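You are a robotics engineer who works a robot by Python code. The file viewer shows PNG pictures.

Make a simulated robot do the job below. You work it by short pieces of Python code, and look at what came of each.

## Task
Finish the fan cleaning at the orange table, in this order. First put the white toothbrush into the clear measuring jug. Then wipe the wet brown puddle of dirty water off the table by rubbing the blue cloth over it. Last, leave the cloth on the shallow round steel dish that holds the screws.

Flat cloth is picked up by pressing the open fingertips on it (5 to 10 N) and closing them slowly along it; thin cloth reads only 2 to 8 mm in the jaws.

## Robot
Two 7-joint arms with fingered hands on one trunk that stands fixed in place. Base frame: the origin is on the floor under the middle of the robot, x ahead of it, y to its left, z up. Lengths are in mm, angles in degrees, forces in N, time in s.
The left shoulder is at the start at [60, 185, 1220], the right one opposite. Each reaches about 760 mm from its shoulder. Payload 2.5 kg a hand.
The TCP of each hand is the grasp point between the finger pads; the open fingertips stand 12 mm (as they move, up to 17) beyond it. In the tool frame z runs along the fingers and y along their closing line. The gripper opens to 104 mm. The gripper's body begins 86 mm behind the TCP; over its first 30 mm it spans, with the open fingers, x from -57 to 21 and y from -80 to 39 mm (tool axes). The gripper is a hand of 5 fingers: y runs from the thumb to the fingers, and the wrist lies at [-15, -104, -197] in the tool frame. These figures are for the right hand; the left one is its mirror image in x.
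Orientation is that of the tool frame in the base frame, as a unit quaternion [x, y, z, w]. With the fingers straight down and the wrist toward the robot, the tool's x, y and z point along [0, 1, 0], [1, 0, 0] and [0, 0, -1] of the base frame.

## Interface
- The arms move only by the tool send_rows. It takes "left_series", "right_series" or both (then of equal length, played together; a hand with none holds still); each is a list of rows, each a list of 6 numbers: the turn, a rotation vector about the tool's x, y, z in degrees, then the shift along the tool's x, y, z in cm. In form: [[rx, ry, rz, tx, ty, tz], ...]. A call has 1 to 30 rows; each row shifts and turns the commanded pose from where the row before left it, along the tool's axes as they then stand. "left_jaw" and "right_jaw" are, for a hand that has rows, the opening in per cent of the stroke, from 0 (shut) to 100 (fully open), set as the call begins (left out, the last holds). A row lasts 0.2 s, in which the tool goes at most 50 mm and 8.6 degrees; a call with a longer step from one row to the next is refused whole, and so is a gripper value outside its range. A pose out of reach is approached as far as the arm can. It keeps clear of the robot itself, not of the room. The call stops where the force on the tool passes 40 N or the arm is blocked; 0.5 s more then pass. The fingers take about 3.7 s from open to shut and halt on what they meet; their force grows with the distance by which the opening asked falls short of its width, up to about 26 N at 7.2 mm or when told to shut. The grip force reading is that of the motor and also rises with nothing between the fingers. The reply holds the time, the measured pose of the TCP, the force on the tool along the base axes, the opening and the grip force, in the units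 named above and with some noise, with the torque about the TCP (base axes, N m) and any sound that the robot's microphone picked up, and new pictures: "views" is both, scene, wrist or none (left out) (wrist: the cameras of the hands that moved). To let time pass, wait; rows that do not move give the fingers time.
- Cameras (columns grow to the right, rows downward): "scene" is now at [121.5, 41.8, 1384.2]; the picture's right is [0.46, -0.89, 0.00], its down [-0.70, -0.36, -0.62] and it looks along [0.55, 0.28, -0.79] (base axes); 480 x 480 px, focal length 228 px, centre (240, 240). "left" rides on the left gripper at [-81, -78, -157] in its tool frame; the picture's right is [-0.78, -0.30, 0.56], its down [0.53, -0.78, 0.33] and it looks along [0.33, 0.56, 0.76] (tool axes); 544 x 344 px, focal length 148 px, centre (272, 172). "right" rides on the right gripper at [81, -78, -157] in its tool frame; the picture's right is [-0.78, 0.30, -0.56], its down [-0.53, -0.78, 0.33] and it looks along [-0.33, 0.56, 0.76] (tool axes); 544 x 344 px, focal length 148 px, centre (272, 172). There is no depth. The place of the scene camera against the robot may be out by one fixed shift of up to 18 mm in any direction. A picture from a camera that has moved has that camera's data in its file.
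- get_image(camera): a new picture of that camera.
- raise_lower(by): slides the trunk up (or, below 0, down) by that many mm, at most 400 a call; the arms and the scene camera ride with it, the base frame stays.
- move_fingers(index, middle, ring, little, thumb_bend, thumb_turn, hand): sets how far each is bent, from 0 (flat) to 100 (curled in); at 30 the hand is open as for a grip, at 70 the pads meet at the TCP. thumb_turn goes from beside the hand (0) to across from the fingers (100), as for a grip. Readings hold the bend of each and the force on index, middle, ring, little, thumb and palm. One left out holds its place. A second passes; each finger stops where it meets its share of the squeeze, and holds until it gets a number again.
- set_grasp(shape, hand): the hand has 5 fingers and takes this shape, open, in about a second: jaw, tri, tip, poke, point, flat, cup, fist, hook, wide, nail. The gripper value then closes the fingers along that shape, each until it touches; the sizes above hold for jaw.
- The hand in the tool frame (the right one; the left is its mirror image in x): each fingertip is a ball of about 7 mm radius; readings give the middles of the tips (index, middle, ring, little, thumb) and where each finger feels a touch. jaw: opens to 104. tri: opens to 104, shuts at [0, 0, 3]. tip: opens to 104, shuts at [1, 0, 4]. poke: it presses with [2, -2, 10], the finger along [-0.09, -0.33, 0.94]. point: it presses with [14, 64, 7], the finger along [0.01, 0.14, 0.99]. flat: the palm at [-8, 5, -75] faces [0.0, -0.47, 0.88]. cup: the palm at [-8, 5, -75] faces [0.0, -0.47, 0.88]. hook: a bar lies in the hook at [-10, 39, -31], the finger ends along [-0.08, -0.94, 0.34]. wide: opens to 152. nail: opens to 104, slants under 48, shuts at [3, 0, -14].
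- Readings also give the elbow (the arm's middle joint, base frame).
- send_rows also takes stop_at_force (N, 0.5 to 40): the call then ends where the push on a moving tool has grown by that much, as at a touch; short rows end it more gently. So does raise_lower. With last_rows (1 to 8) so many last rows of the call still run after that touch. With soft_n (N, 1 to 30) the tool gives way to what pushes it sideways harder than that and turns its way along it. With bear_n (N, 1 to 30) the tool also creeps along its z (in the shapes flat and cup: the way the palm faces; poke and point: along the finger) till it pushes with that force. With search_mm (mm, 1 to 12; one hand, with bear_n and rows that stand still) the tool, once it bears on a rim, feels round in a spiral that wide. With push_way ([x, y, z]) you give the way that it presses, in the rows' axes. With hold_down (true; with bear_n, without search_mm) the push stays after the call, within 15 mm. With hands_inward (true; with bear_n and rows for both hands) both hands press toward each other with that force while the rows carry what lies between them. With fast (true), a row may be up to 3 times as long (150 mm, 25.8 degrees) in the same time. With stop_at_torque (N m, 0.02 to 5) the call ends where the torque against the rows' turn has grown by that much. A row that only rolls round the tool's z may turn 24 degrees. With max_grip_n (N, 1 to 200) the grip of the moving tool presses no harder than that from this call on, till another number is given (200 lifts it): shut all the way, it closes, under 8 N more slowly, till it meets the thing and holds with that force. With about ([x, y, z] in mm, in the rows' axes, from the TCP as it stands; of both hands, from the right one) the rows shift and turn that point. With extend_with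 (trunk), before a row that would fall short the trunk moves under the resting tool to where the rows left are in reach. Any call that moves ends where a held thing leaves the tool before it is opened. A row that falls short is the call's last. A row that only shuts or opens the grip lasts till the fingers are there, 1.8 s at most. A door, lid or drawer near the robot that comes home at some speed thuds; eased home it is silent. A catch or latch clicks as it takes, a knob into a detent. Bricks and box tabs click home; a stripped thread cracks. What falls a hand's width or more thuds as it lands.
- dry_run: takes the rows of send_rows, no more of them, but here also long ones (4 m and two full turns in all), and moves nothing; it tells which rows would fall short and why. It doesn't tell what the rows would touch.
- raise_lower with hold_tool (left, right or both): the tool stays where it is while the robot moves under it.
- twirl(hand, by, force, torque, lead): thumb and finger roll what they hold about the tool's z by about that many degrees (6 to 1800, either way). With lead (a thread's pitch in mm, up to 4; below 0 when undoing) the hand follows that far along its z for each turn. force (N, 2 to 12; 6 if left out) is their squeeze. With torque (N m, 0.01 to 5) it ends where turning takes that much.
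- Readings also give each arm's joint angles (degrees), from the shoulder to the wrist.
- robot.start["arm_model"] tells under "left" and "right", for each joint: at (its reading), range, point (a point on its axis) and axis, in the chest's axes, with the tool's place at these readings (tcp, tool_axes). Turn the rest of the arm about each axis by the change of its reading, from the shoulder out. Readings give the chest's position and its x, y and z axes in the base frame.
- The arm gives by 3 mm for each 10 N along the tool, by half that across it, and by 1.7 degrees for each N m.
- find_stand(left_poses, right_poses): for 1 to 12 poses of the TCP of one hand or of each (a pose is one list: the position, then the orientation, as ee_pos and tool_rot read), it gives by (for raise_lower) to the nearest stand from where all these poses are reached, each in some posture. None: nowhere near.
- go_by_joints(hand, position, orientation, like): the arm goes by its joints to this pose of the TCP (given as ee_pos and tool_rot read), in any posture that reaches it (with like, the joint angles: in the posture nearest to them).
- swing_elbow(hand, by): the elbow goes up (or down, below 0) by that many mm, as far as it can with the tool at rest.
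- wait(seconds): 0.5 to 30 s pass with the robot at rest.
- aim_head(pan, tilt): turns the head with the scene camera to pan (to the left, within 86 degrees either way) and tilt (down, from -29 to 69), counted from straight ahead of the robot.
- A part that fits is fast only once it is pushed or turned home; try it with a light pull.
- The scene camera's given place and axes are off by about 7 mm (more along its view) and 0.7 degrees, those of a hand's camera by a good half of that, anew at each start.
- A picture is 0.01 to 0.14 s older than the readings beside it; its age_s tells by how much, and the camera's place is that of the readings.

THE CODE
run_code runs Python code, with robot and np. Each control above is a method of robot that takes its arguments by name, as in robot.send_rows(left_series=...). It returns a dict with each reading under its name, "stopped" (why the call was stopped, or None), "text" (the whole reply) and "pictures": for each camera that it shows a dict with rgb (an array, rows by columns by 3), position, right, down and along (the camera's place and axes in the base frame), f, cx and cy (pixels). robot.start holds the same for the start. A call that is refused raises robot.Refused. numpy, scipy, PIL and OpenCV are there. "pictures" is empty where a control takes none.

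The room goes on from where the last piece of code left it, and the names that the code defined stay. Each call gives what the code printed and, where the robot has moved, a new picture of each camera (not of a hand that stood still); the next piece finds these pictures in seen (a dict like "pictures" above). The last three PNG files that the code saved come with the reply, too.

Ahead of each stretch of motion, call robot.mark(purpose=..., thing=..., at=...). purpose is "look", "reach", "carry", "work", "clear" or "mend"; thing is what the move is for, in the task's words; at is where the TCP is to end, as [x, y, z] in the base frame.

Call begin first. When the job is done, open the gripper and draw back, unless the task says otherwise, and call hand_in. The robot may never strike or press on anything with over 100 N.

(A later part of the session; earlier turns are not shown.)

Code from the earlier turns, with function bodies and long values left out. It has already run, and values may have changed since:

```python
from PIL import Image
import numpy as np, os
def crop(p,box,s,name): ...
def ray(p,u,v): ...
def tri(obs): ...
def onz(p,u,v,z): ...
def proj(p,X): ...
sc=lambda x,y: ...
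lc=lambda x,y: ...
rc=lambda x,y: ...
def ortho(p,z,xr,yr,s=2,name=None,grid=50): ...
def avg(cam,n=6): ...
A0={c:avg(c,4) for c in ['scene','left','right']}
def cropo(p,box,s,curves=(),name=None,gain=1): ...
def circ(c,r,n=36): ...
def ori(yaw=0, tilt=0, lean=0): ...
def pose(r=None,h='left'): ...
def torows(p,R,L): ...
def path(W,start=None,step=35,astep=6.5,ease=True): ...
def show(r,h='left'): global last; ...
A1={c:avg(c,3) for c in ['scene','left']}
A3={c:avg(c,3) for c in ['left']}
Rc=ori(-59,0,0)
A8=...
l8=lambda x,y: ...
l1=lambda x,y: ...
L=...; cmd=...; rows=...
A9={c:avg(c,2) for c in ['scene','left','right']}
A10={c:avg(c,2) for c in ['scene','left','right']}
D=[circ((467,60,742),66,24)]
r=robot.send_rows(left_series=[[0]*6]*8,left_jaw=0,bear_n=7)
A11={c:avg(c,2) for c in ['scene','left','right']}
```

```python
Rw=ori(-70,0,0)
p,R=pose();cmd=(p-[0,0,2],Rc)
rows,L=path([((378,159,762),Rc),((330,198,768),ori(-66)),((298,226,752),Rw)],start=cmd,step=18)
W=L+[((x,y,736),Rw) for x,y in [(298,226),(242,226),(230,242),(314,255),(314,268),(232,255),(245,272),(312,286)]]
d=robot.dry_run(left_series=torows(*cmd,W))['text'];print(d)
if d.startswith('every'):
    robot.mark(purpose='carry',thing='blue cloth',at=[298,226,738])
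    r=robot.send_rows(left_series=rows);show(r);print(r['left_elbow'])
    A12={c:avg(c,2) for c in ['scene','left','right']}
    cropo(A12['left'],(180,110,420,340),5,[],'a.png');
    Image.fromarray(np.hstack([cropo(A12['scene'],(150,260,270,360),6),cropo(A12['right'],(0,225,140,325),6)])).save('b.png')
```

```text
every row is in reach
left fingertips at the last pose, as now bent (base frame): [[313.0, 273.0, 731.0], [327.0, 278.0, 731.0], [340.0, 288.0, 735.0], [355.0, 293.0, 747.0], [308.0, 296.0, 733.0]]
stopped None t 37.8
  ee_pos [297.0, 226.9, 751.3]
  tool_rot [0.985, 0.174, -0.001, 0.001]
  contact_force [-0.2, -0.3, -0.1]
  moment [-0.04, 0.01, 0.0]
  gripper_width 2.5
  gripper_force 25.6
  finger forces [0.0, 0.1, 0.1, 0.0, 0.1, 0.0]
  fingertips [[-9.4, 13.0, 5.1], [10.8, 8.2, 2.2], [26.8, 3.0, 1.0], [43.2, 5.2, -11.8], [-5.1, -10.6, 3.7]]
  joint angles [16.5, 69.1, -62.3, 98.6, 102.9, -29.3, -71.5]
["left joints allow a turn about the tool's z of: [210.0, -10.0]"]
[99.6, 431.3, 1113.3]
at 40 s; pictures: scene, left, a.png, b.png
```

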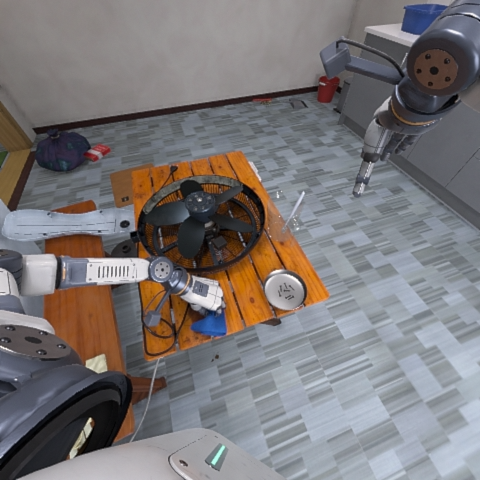

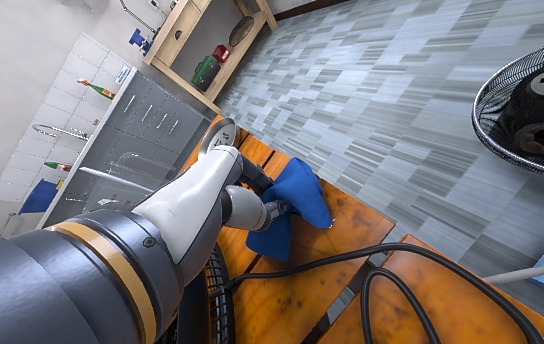

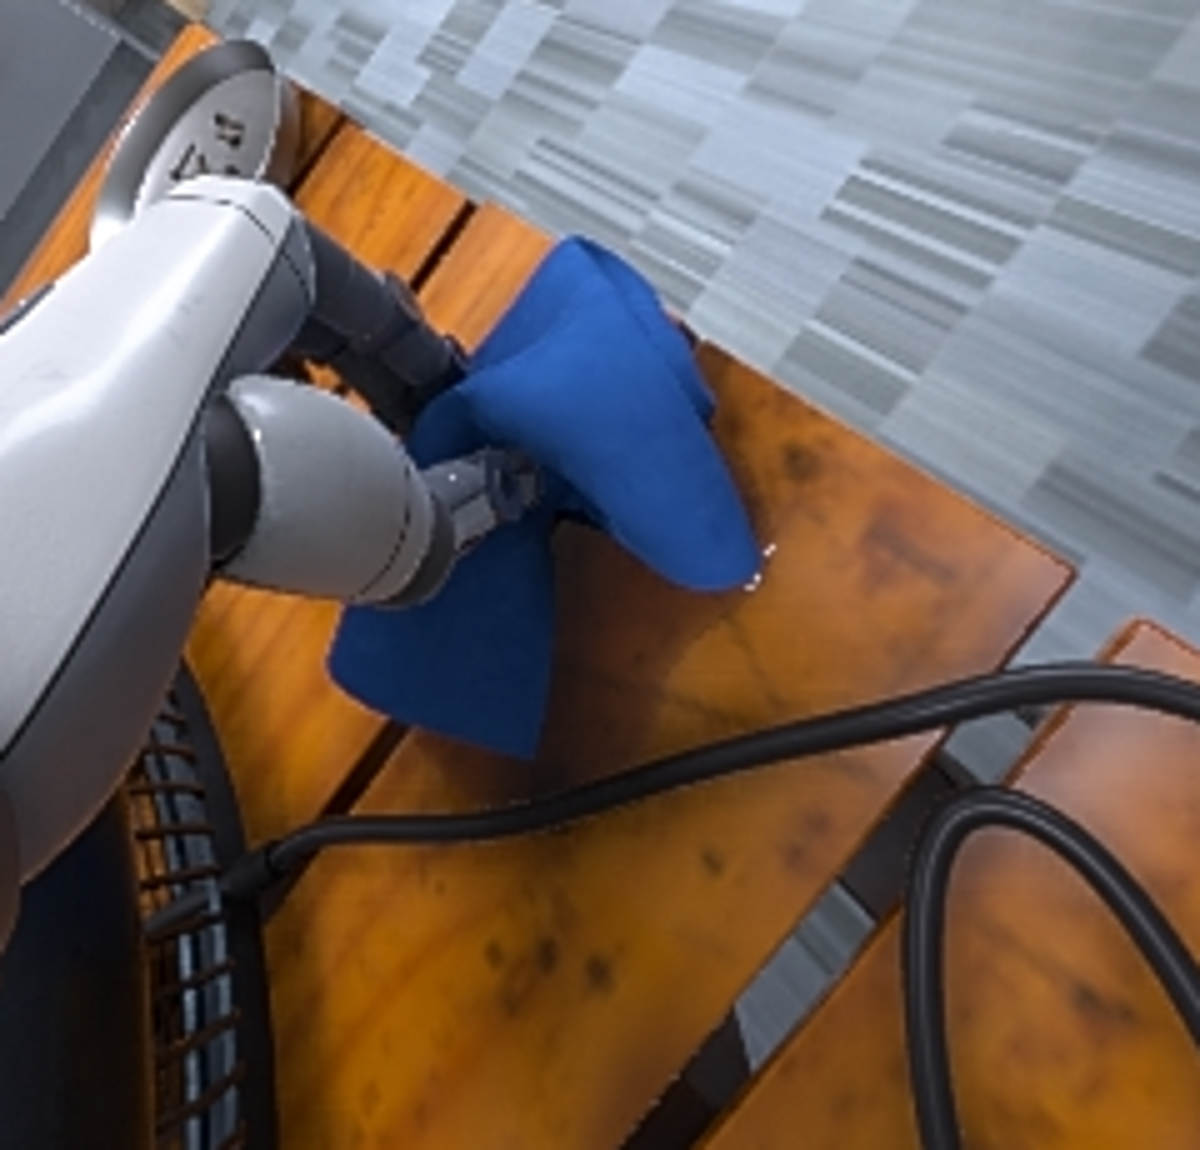

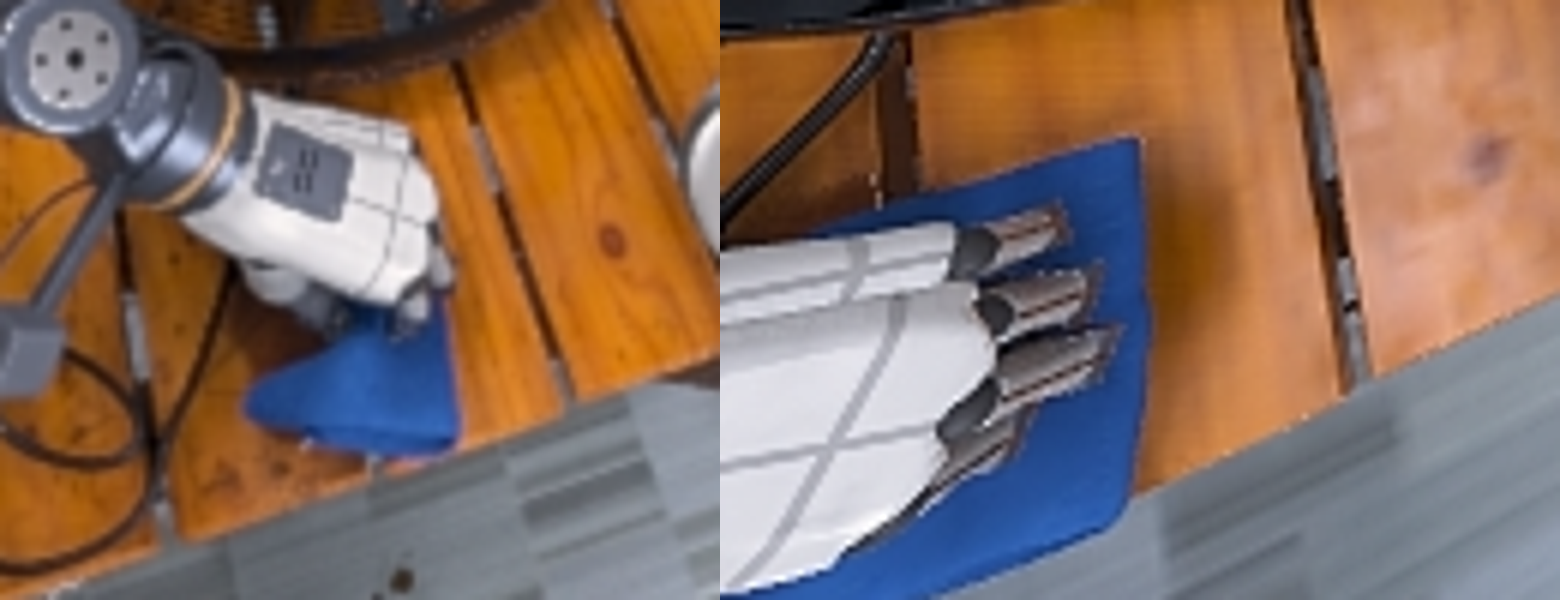

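```python
Image.fromarray(np.hstack([cropo(A['scene'],(185,310,245,385),7) for A in (A0,A11,A12)])).save('a.png')
print(onz(A12['scene'],216.8,356.7,0))
Image.fromarray(np.hstack([cropo(A['left'],(230,140,350,280),6,gain=1.6) for A in (A11,A12)])).save('b.png')
r=robot.get_image(camera='left');print(r['text'])
```

```text
[305.1 279.2   0. ]
taken
at 40 s; pictures: a.png, b.png
```

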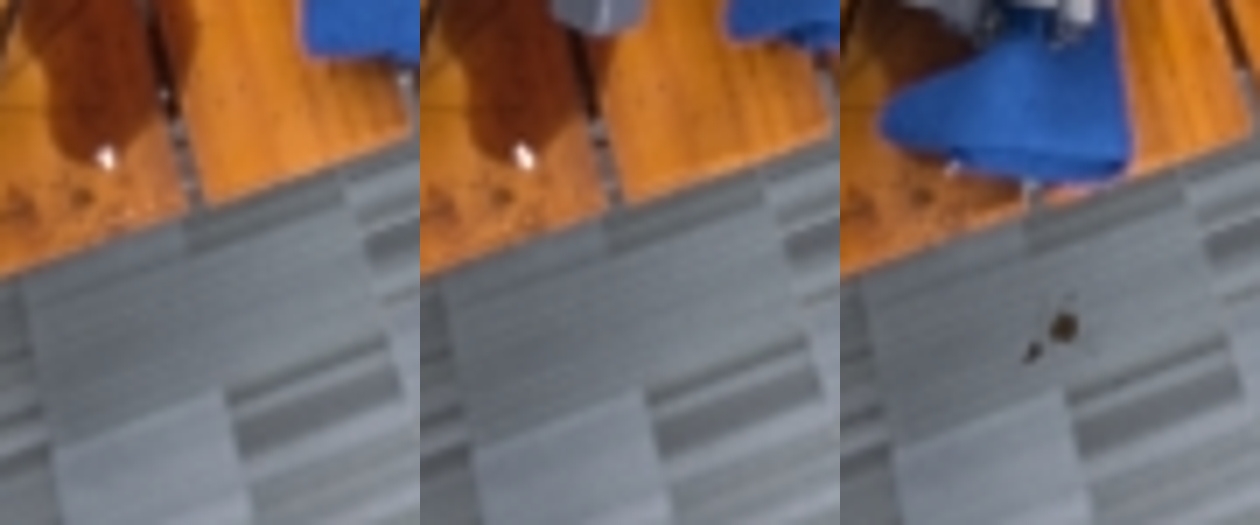

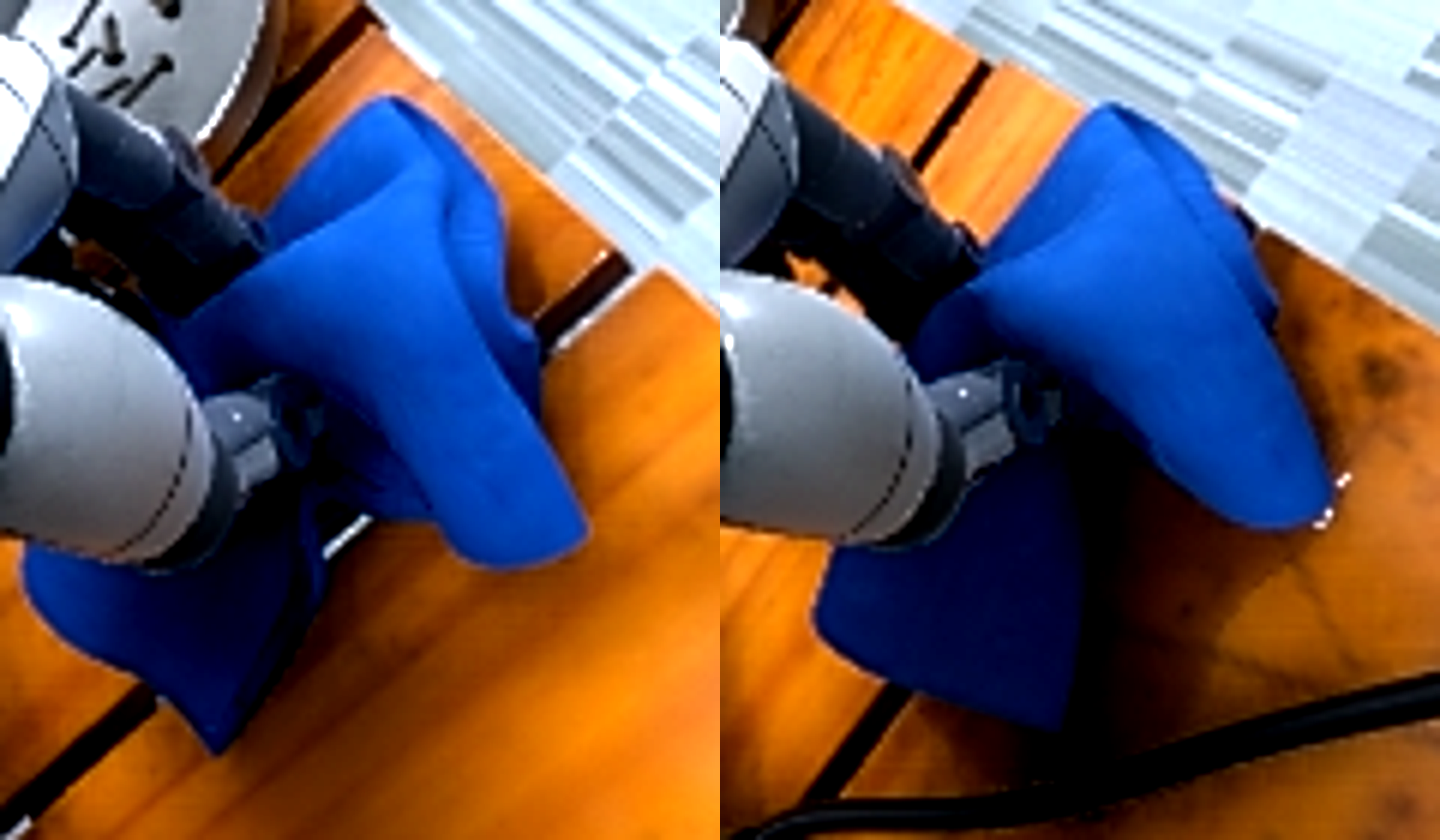

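```python
robot.mark(purpose='work',thing='brown puddle with the blue cloth',at=[318,250,737])
r=robot.send_rows(left_series=[[0,0,0,0,0,0.4]]*3,stop_at_force=5);show(r)
def rub(P,step=6,bear=5,R=None,pre=0):
    p,Q=pose();Q=R or Rw
    rows,L=path([((x,y,p[2]),Q) for x,y in P],start=(p,Q),step=step)
    rows=[[0]*6]*pre+rows
    print('rows',len(rows))
    r=robot.send_rows(left_series=rows,bear_n=bear);show(r);return r
r=rub([(318,250)],step=5,pre=3)
def look(n=2):
    A={c:avg(c,n) for c in ['scene','left','right']}
    cropo(A['left'],(180,110,420,340),5,[],'a.png');
    Image.fromarray(np.hstack([cropo(A['scene'],(150,260,270,385),6),cropo(A['right'],(0,219,140,344),6)])).save('b.png')
    return A
A13=look()
```

```text
stopped stopped in row 3 (left hand): the force on the tool changed by as much as was asked; the commanded pose now lies on the row's line, as far along as the tool got t 40.9
  ee_pos [298.7, 226.5, 743.5]
  tool_rot [0.985, 0.174, -0.002, 0.001]
  contact_force [-0.2, 0.5, 2.5]
  moment [-0.02, -0.01, -0.05]
  gripper_width 2.4
  gripper_force 25.9
  finger forces [0.0, 0.0, 0.0, 0.0, 0.1, 0.1]
  fingertips [[-2.0, 13.9, 4.9], [11.5, 6.7, 3.7], [26.8, 3.0, 1.0], [43.2, 5.2, -11.8], [-5.4, -9.6, 3.0]]
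  joint angles [16.2, 67.6, -62.1, 96.6, 103.3, -29.6, -73.0]
["left joints allow a turn about the tool's z of: [200.0, -10.0]", "stopped in row 3 (left hand): the force on the tool changed by as much as was asked; the commanded pose now lies on the row's line, as far along as the tool got"]
rows 12
stopped None t 44.0
  ee_pos [315.5, 248.8, 740.8]
  tool_rot [0.985, 0.174, -0.003, 0.003]
  contact_force [-1.7, -1.3, 3.9]
  moment [-0.06, 0.01, -0.06]
  gripper_width 2.4
  gripper_force 25.5
  finger forces [0.0, 0.0, 0.0, 0.1, 0.0, 0.1]
  fingertips [[-2.0, 13.9, 4.9], [11.5, 6.7, 3.7], [26.8, 3.0, 1.0], [43.2, 5.2, -11.8], [-5.4, -9.6, 3.0]]
  joint angles [16.5, 66.0, -58.7, 89.8, 109.7, -34.9, -80.9]
["left joints allow a turn about the tool's z of: [180.0, -20.0]"]
at 44 s; pictures: scene, left, a.png, b.png
```

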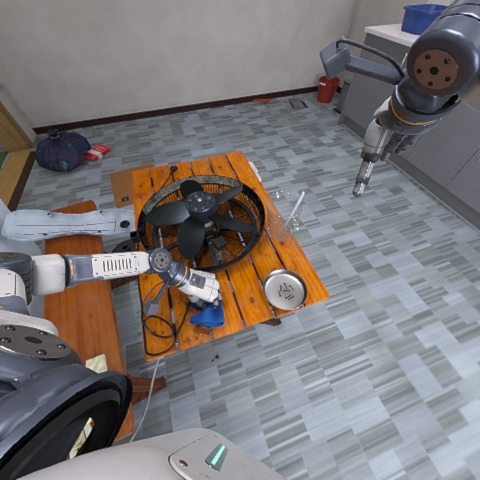

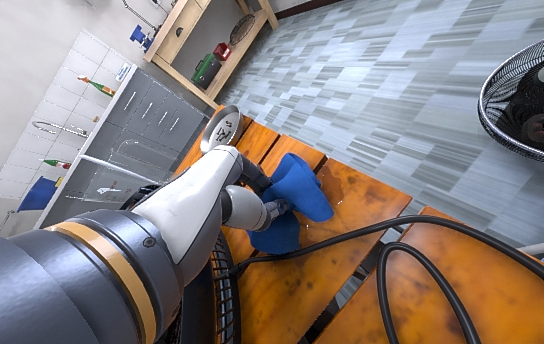

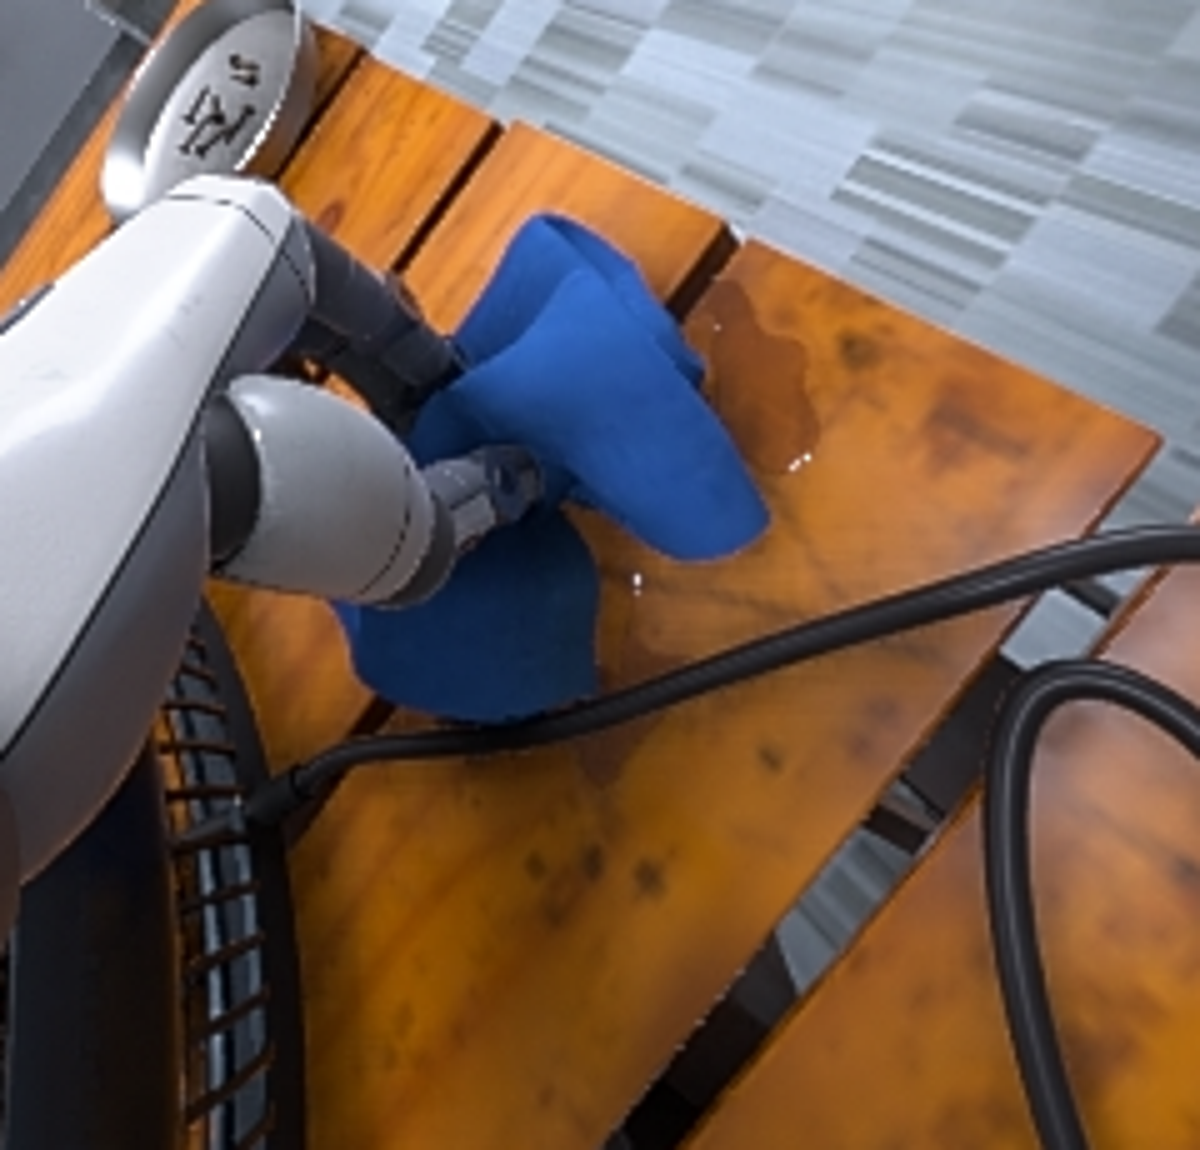

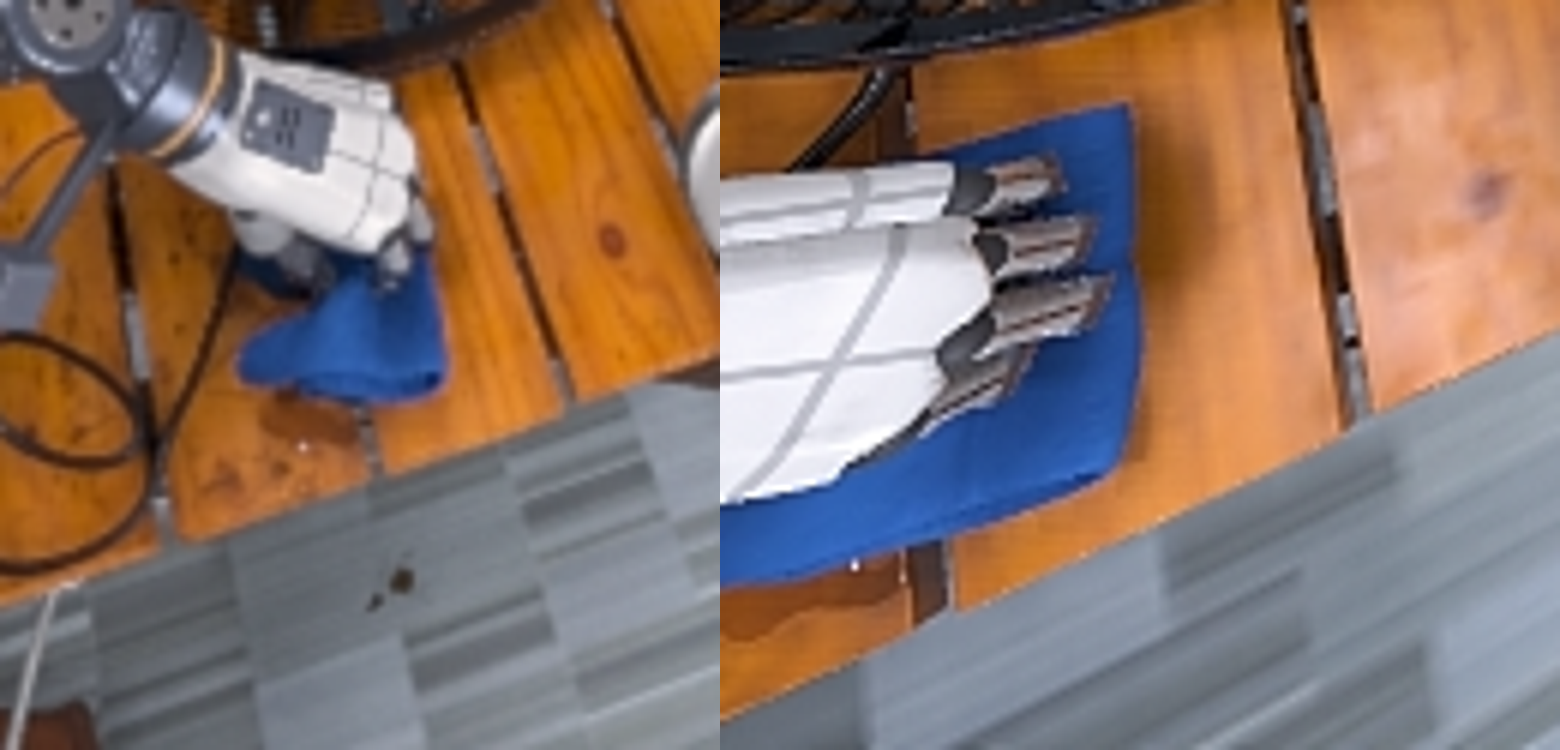

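```python
Image.fromarray(np.hstack([ortho(A['left'],720,(190,400),(190,370),4,grid=20) for A in (A1,A13)])).save('a.png')
Image.fromarray(np.hstack([ortho(A['left'],720,(190,400),(190,370),4,grid=20) for A in (A3,A12)])).save('b.png')
```

```text
at 44 s; pictures: a.png, b.png
```

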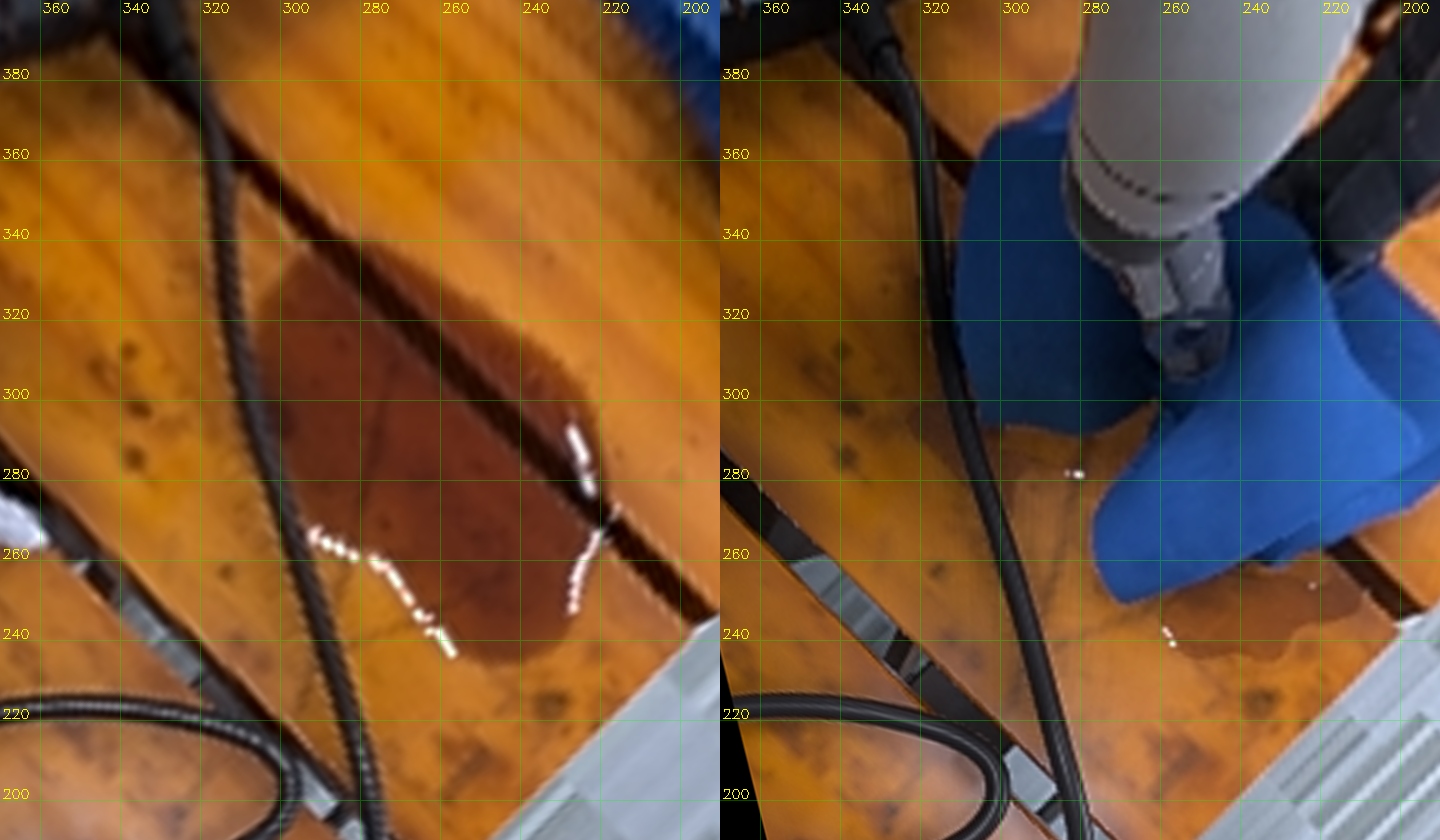

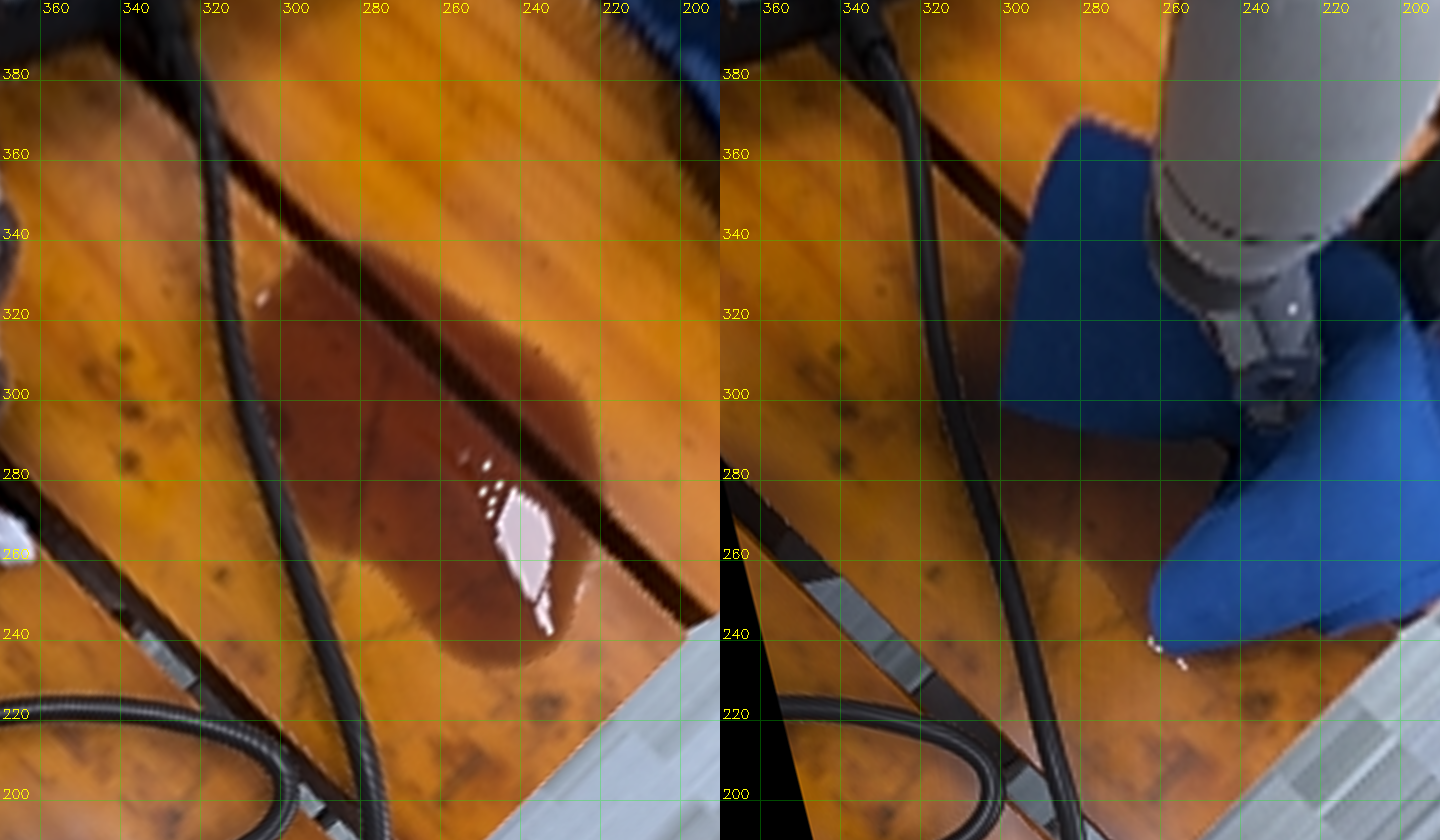

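```python
def hop(x,y,h=764,zl=747,R=None,step=14):
    p,Q=pose();R=R or Rw;t=np.array([x,y,zl],float)
    a=p+(t-p)*0.12;a[2]=h-3;b=p+(t-p)*0.92;b[2]=h
    rows,L=path([(a,Q),(b,R),(t,R)],step=step)
    r=robot.send_rows(left_series=rows);show(r);return r
robot.mark(purpose='work',thing='brown puddle with the blue cloth',at=[296,258,740])
r=hop(243,224)
if not r['stopped']:
    r=rub([(262,238),(296,258)],step=4.5,pre=6)
A14=look()
Image.fromarray(np.hstack([ortho(A['left'],720,(190,400),(190,370),4,grid=20) for A in (A13,A14)])).save('c.png')
```

```text
stopped None t 46.3
  ee_pos [244.1, 224.8, 746.7]
  tool_rot [0.985, 0.172, 0.0, -0.001]
  contact_force [0.5, -0.4, 1.6]
  moment [-0.02, -0.04, -0.07]
  gripper_width 2.4
  gripper_force 26.0
  finger forces [0.0, 0.1, 0.0, 0.1, 0.1, 0.0]
  fingertips [[-2.0, 13.9, 4.9], [11.5, 6.7, 3.7], [26.8, 3.0, 1.0], [43.2, 5.2, -11.8], [-5.4, -9.6, 3.0]]
  joint angles [7.8, 74.5, -63.2, 106.3, 100.5, -20.2, -71.7]
["left joints allow a turn about the tool's z of: [220.0, 0.0]"]
rows 22
stopped None t 51.1
  ee_pos [293.2, 258.2, 742.1]
  tool_rot [0.985, 0.171, -0.001, 0.0]
  contact_force [-2.1, -1.5, 3.9]
  moment [-0.05, 0.04, -0.07]
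  gripper_width 1.9
  gripper_force 26.1
  finger forces [0.1, 0.0, 0.1, 0.1, 0.1, 0.0]
  fingertips [[-2.8, 14.0, 4.7], [11.5, 6.7, 3.7], [26.6, 2.6, 1.6], [43.2, 5.2, -11.8], [-5.4, -9.6, 3.0]]
  joint angles [11.4, 69.4, -56.7, 92.9, 111.4, -32.6, -83.5]
["left joints allow a turn about the tool's z of: [200.0, -20.0]"]
at 51 s; pictures: scene, left, a.png, b.png, c.png
```

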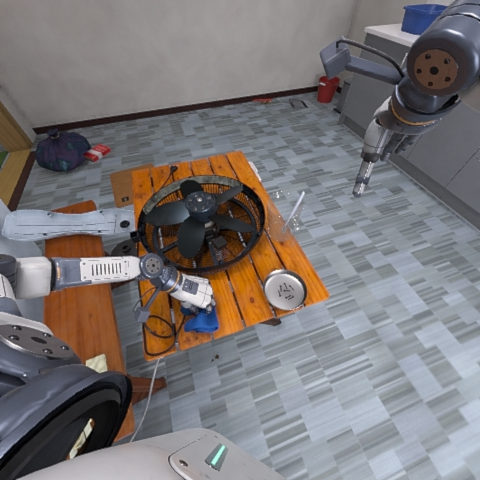

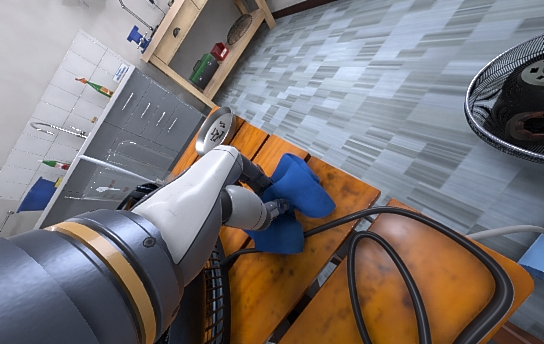

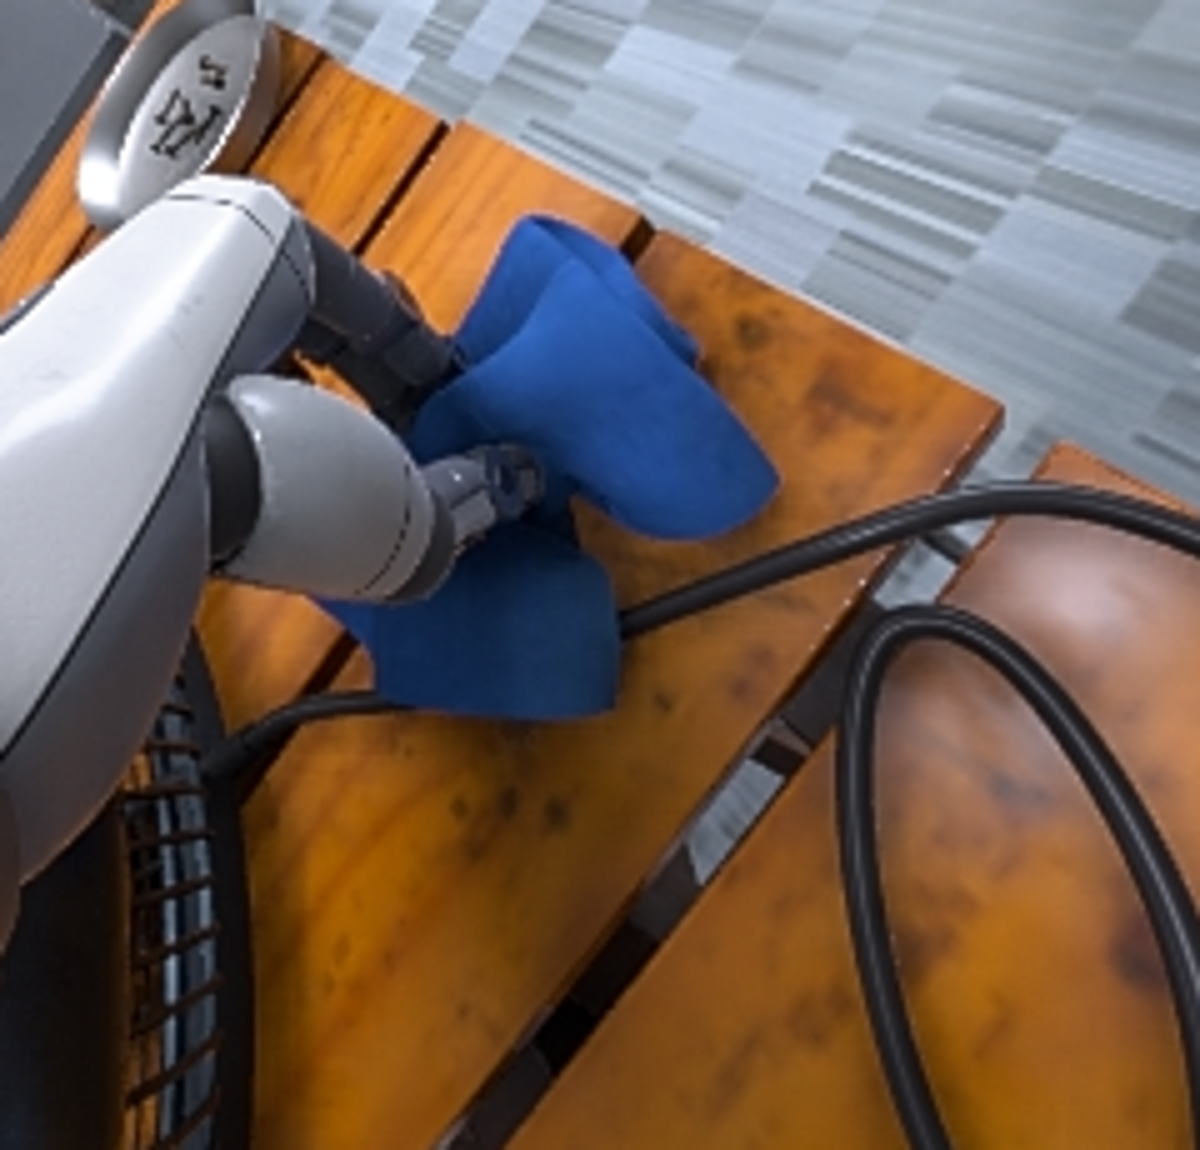

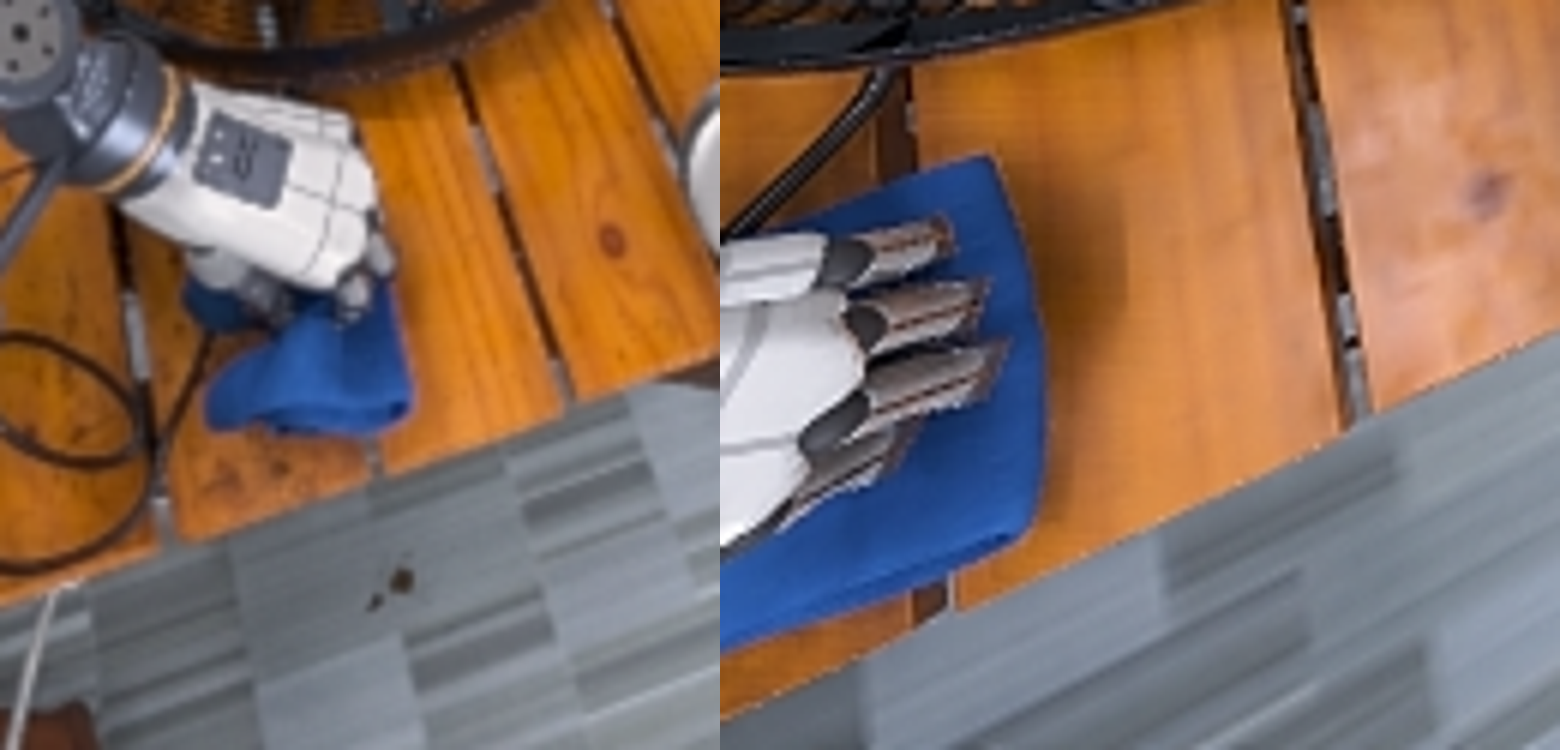

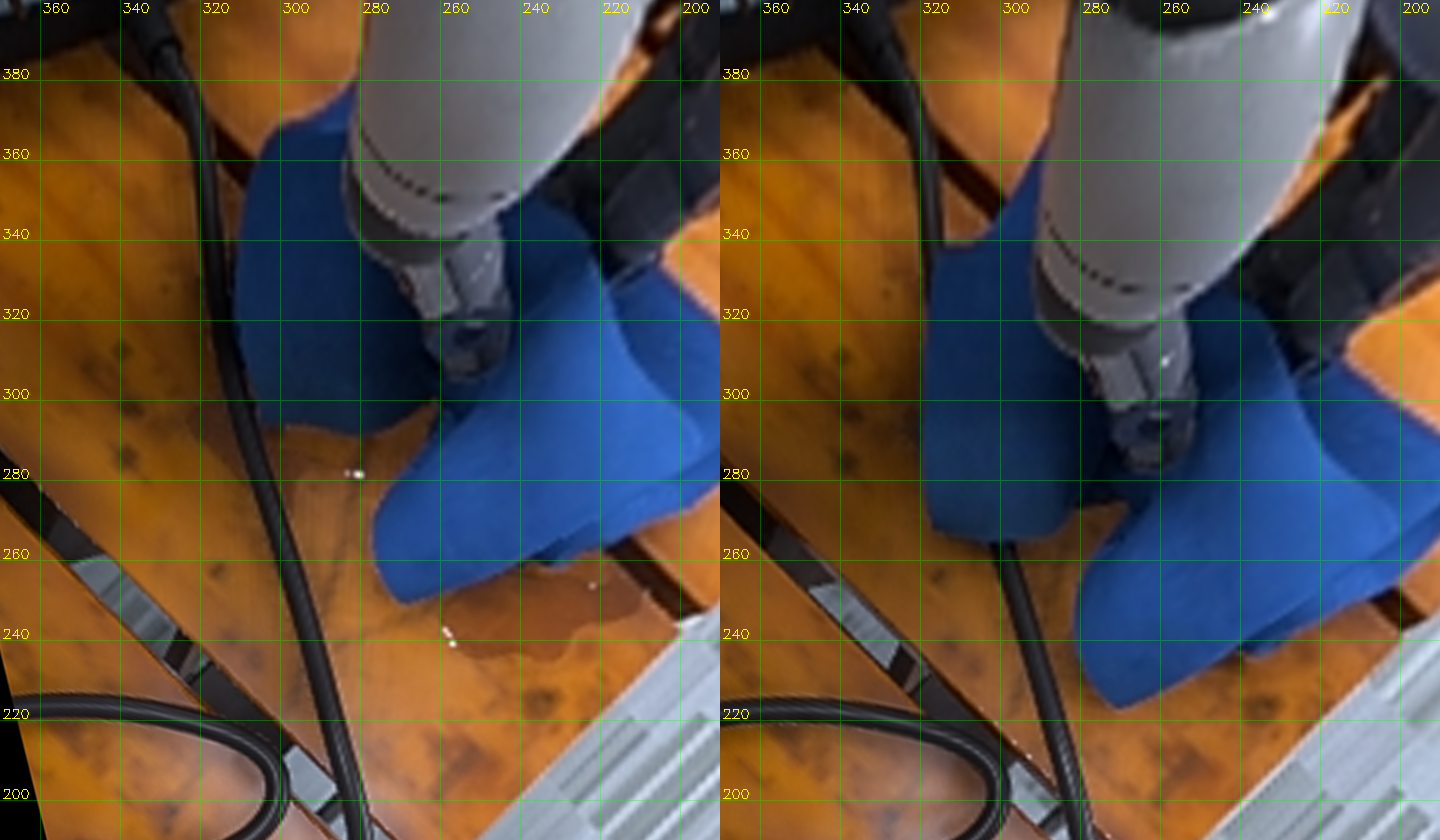

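```python
robot.mark(purpose='work',thing='brown puddle with the blue cloth',at=[290,225,740])
r=rub([(302,281),(272,277),(298,270),(300,245),(290,222)],step=5.2,bear=6)
A15=look(3)
Image.fromarray(np.hstack([ortho(A['left'],720,(190,400),(190,370),4,grid=20) for A in (A12,A15)])).save('c.png')
```

```text
rows 28
stopped None t 57.0
  ee_pos [293.6, 224.6, 740.5]
  tool_rot [0.985, 0.173, 0.002, -0.003]
  contact_force [1.4, 2.4, 5.0]
  moment [0.01, -0.01, -0.08]
  gripper_width 1.8
  gripper_force 24.8
  finger forces [0.1, 0.0, 0.1, 0.0, 0.1, 0.0]
  fingertips [[-2.8, 14.0, 4.7], [11.5, 6.7, 3.7], [26.6, 2.6, 1.6], [43.2, 5.2, -11.8], [-5.4, -9.6, 3.0]]
  joint angles [12.9, 66.9, -59.2, 97.6, 99.1, -29.3, -70.6]
["left joints allow a turn about the tool's z of: [210.0, -10.0]"]
at 57 s; pictures: scene, left, a.png, b.png, c.png
```

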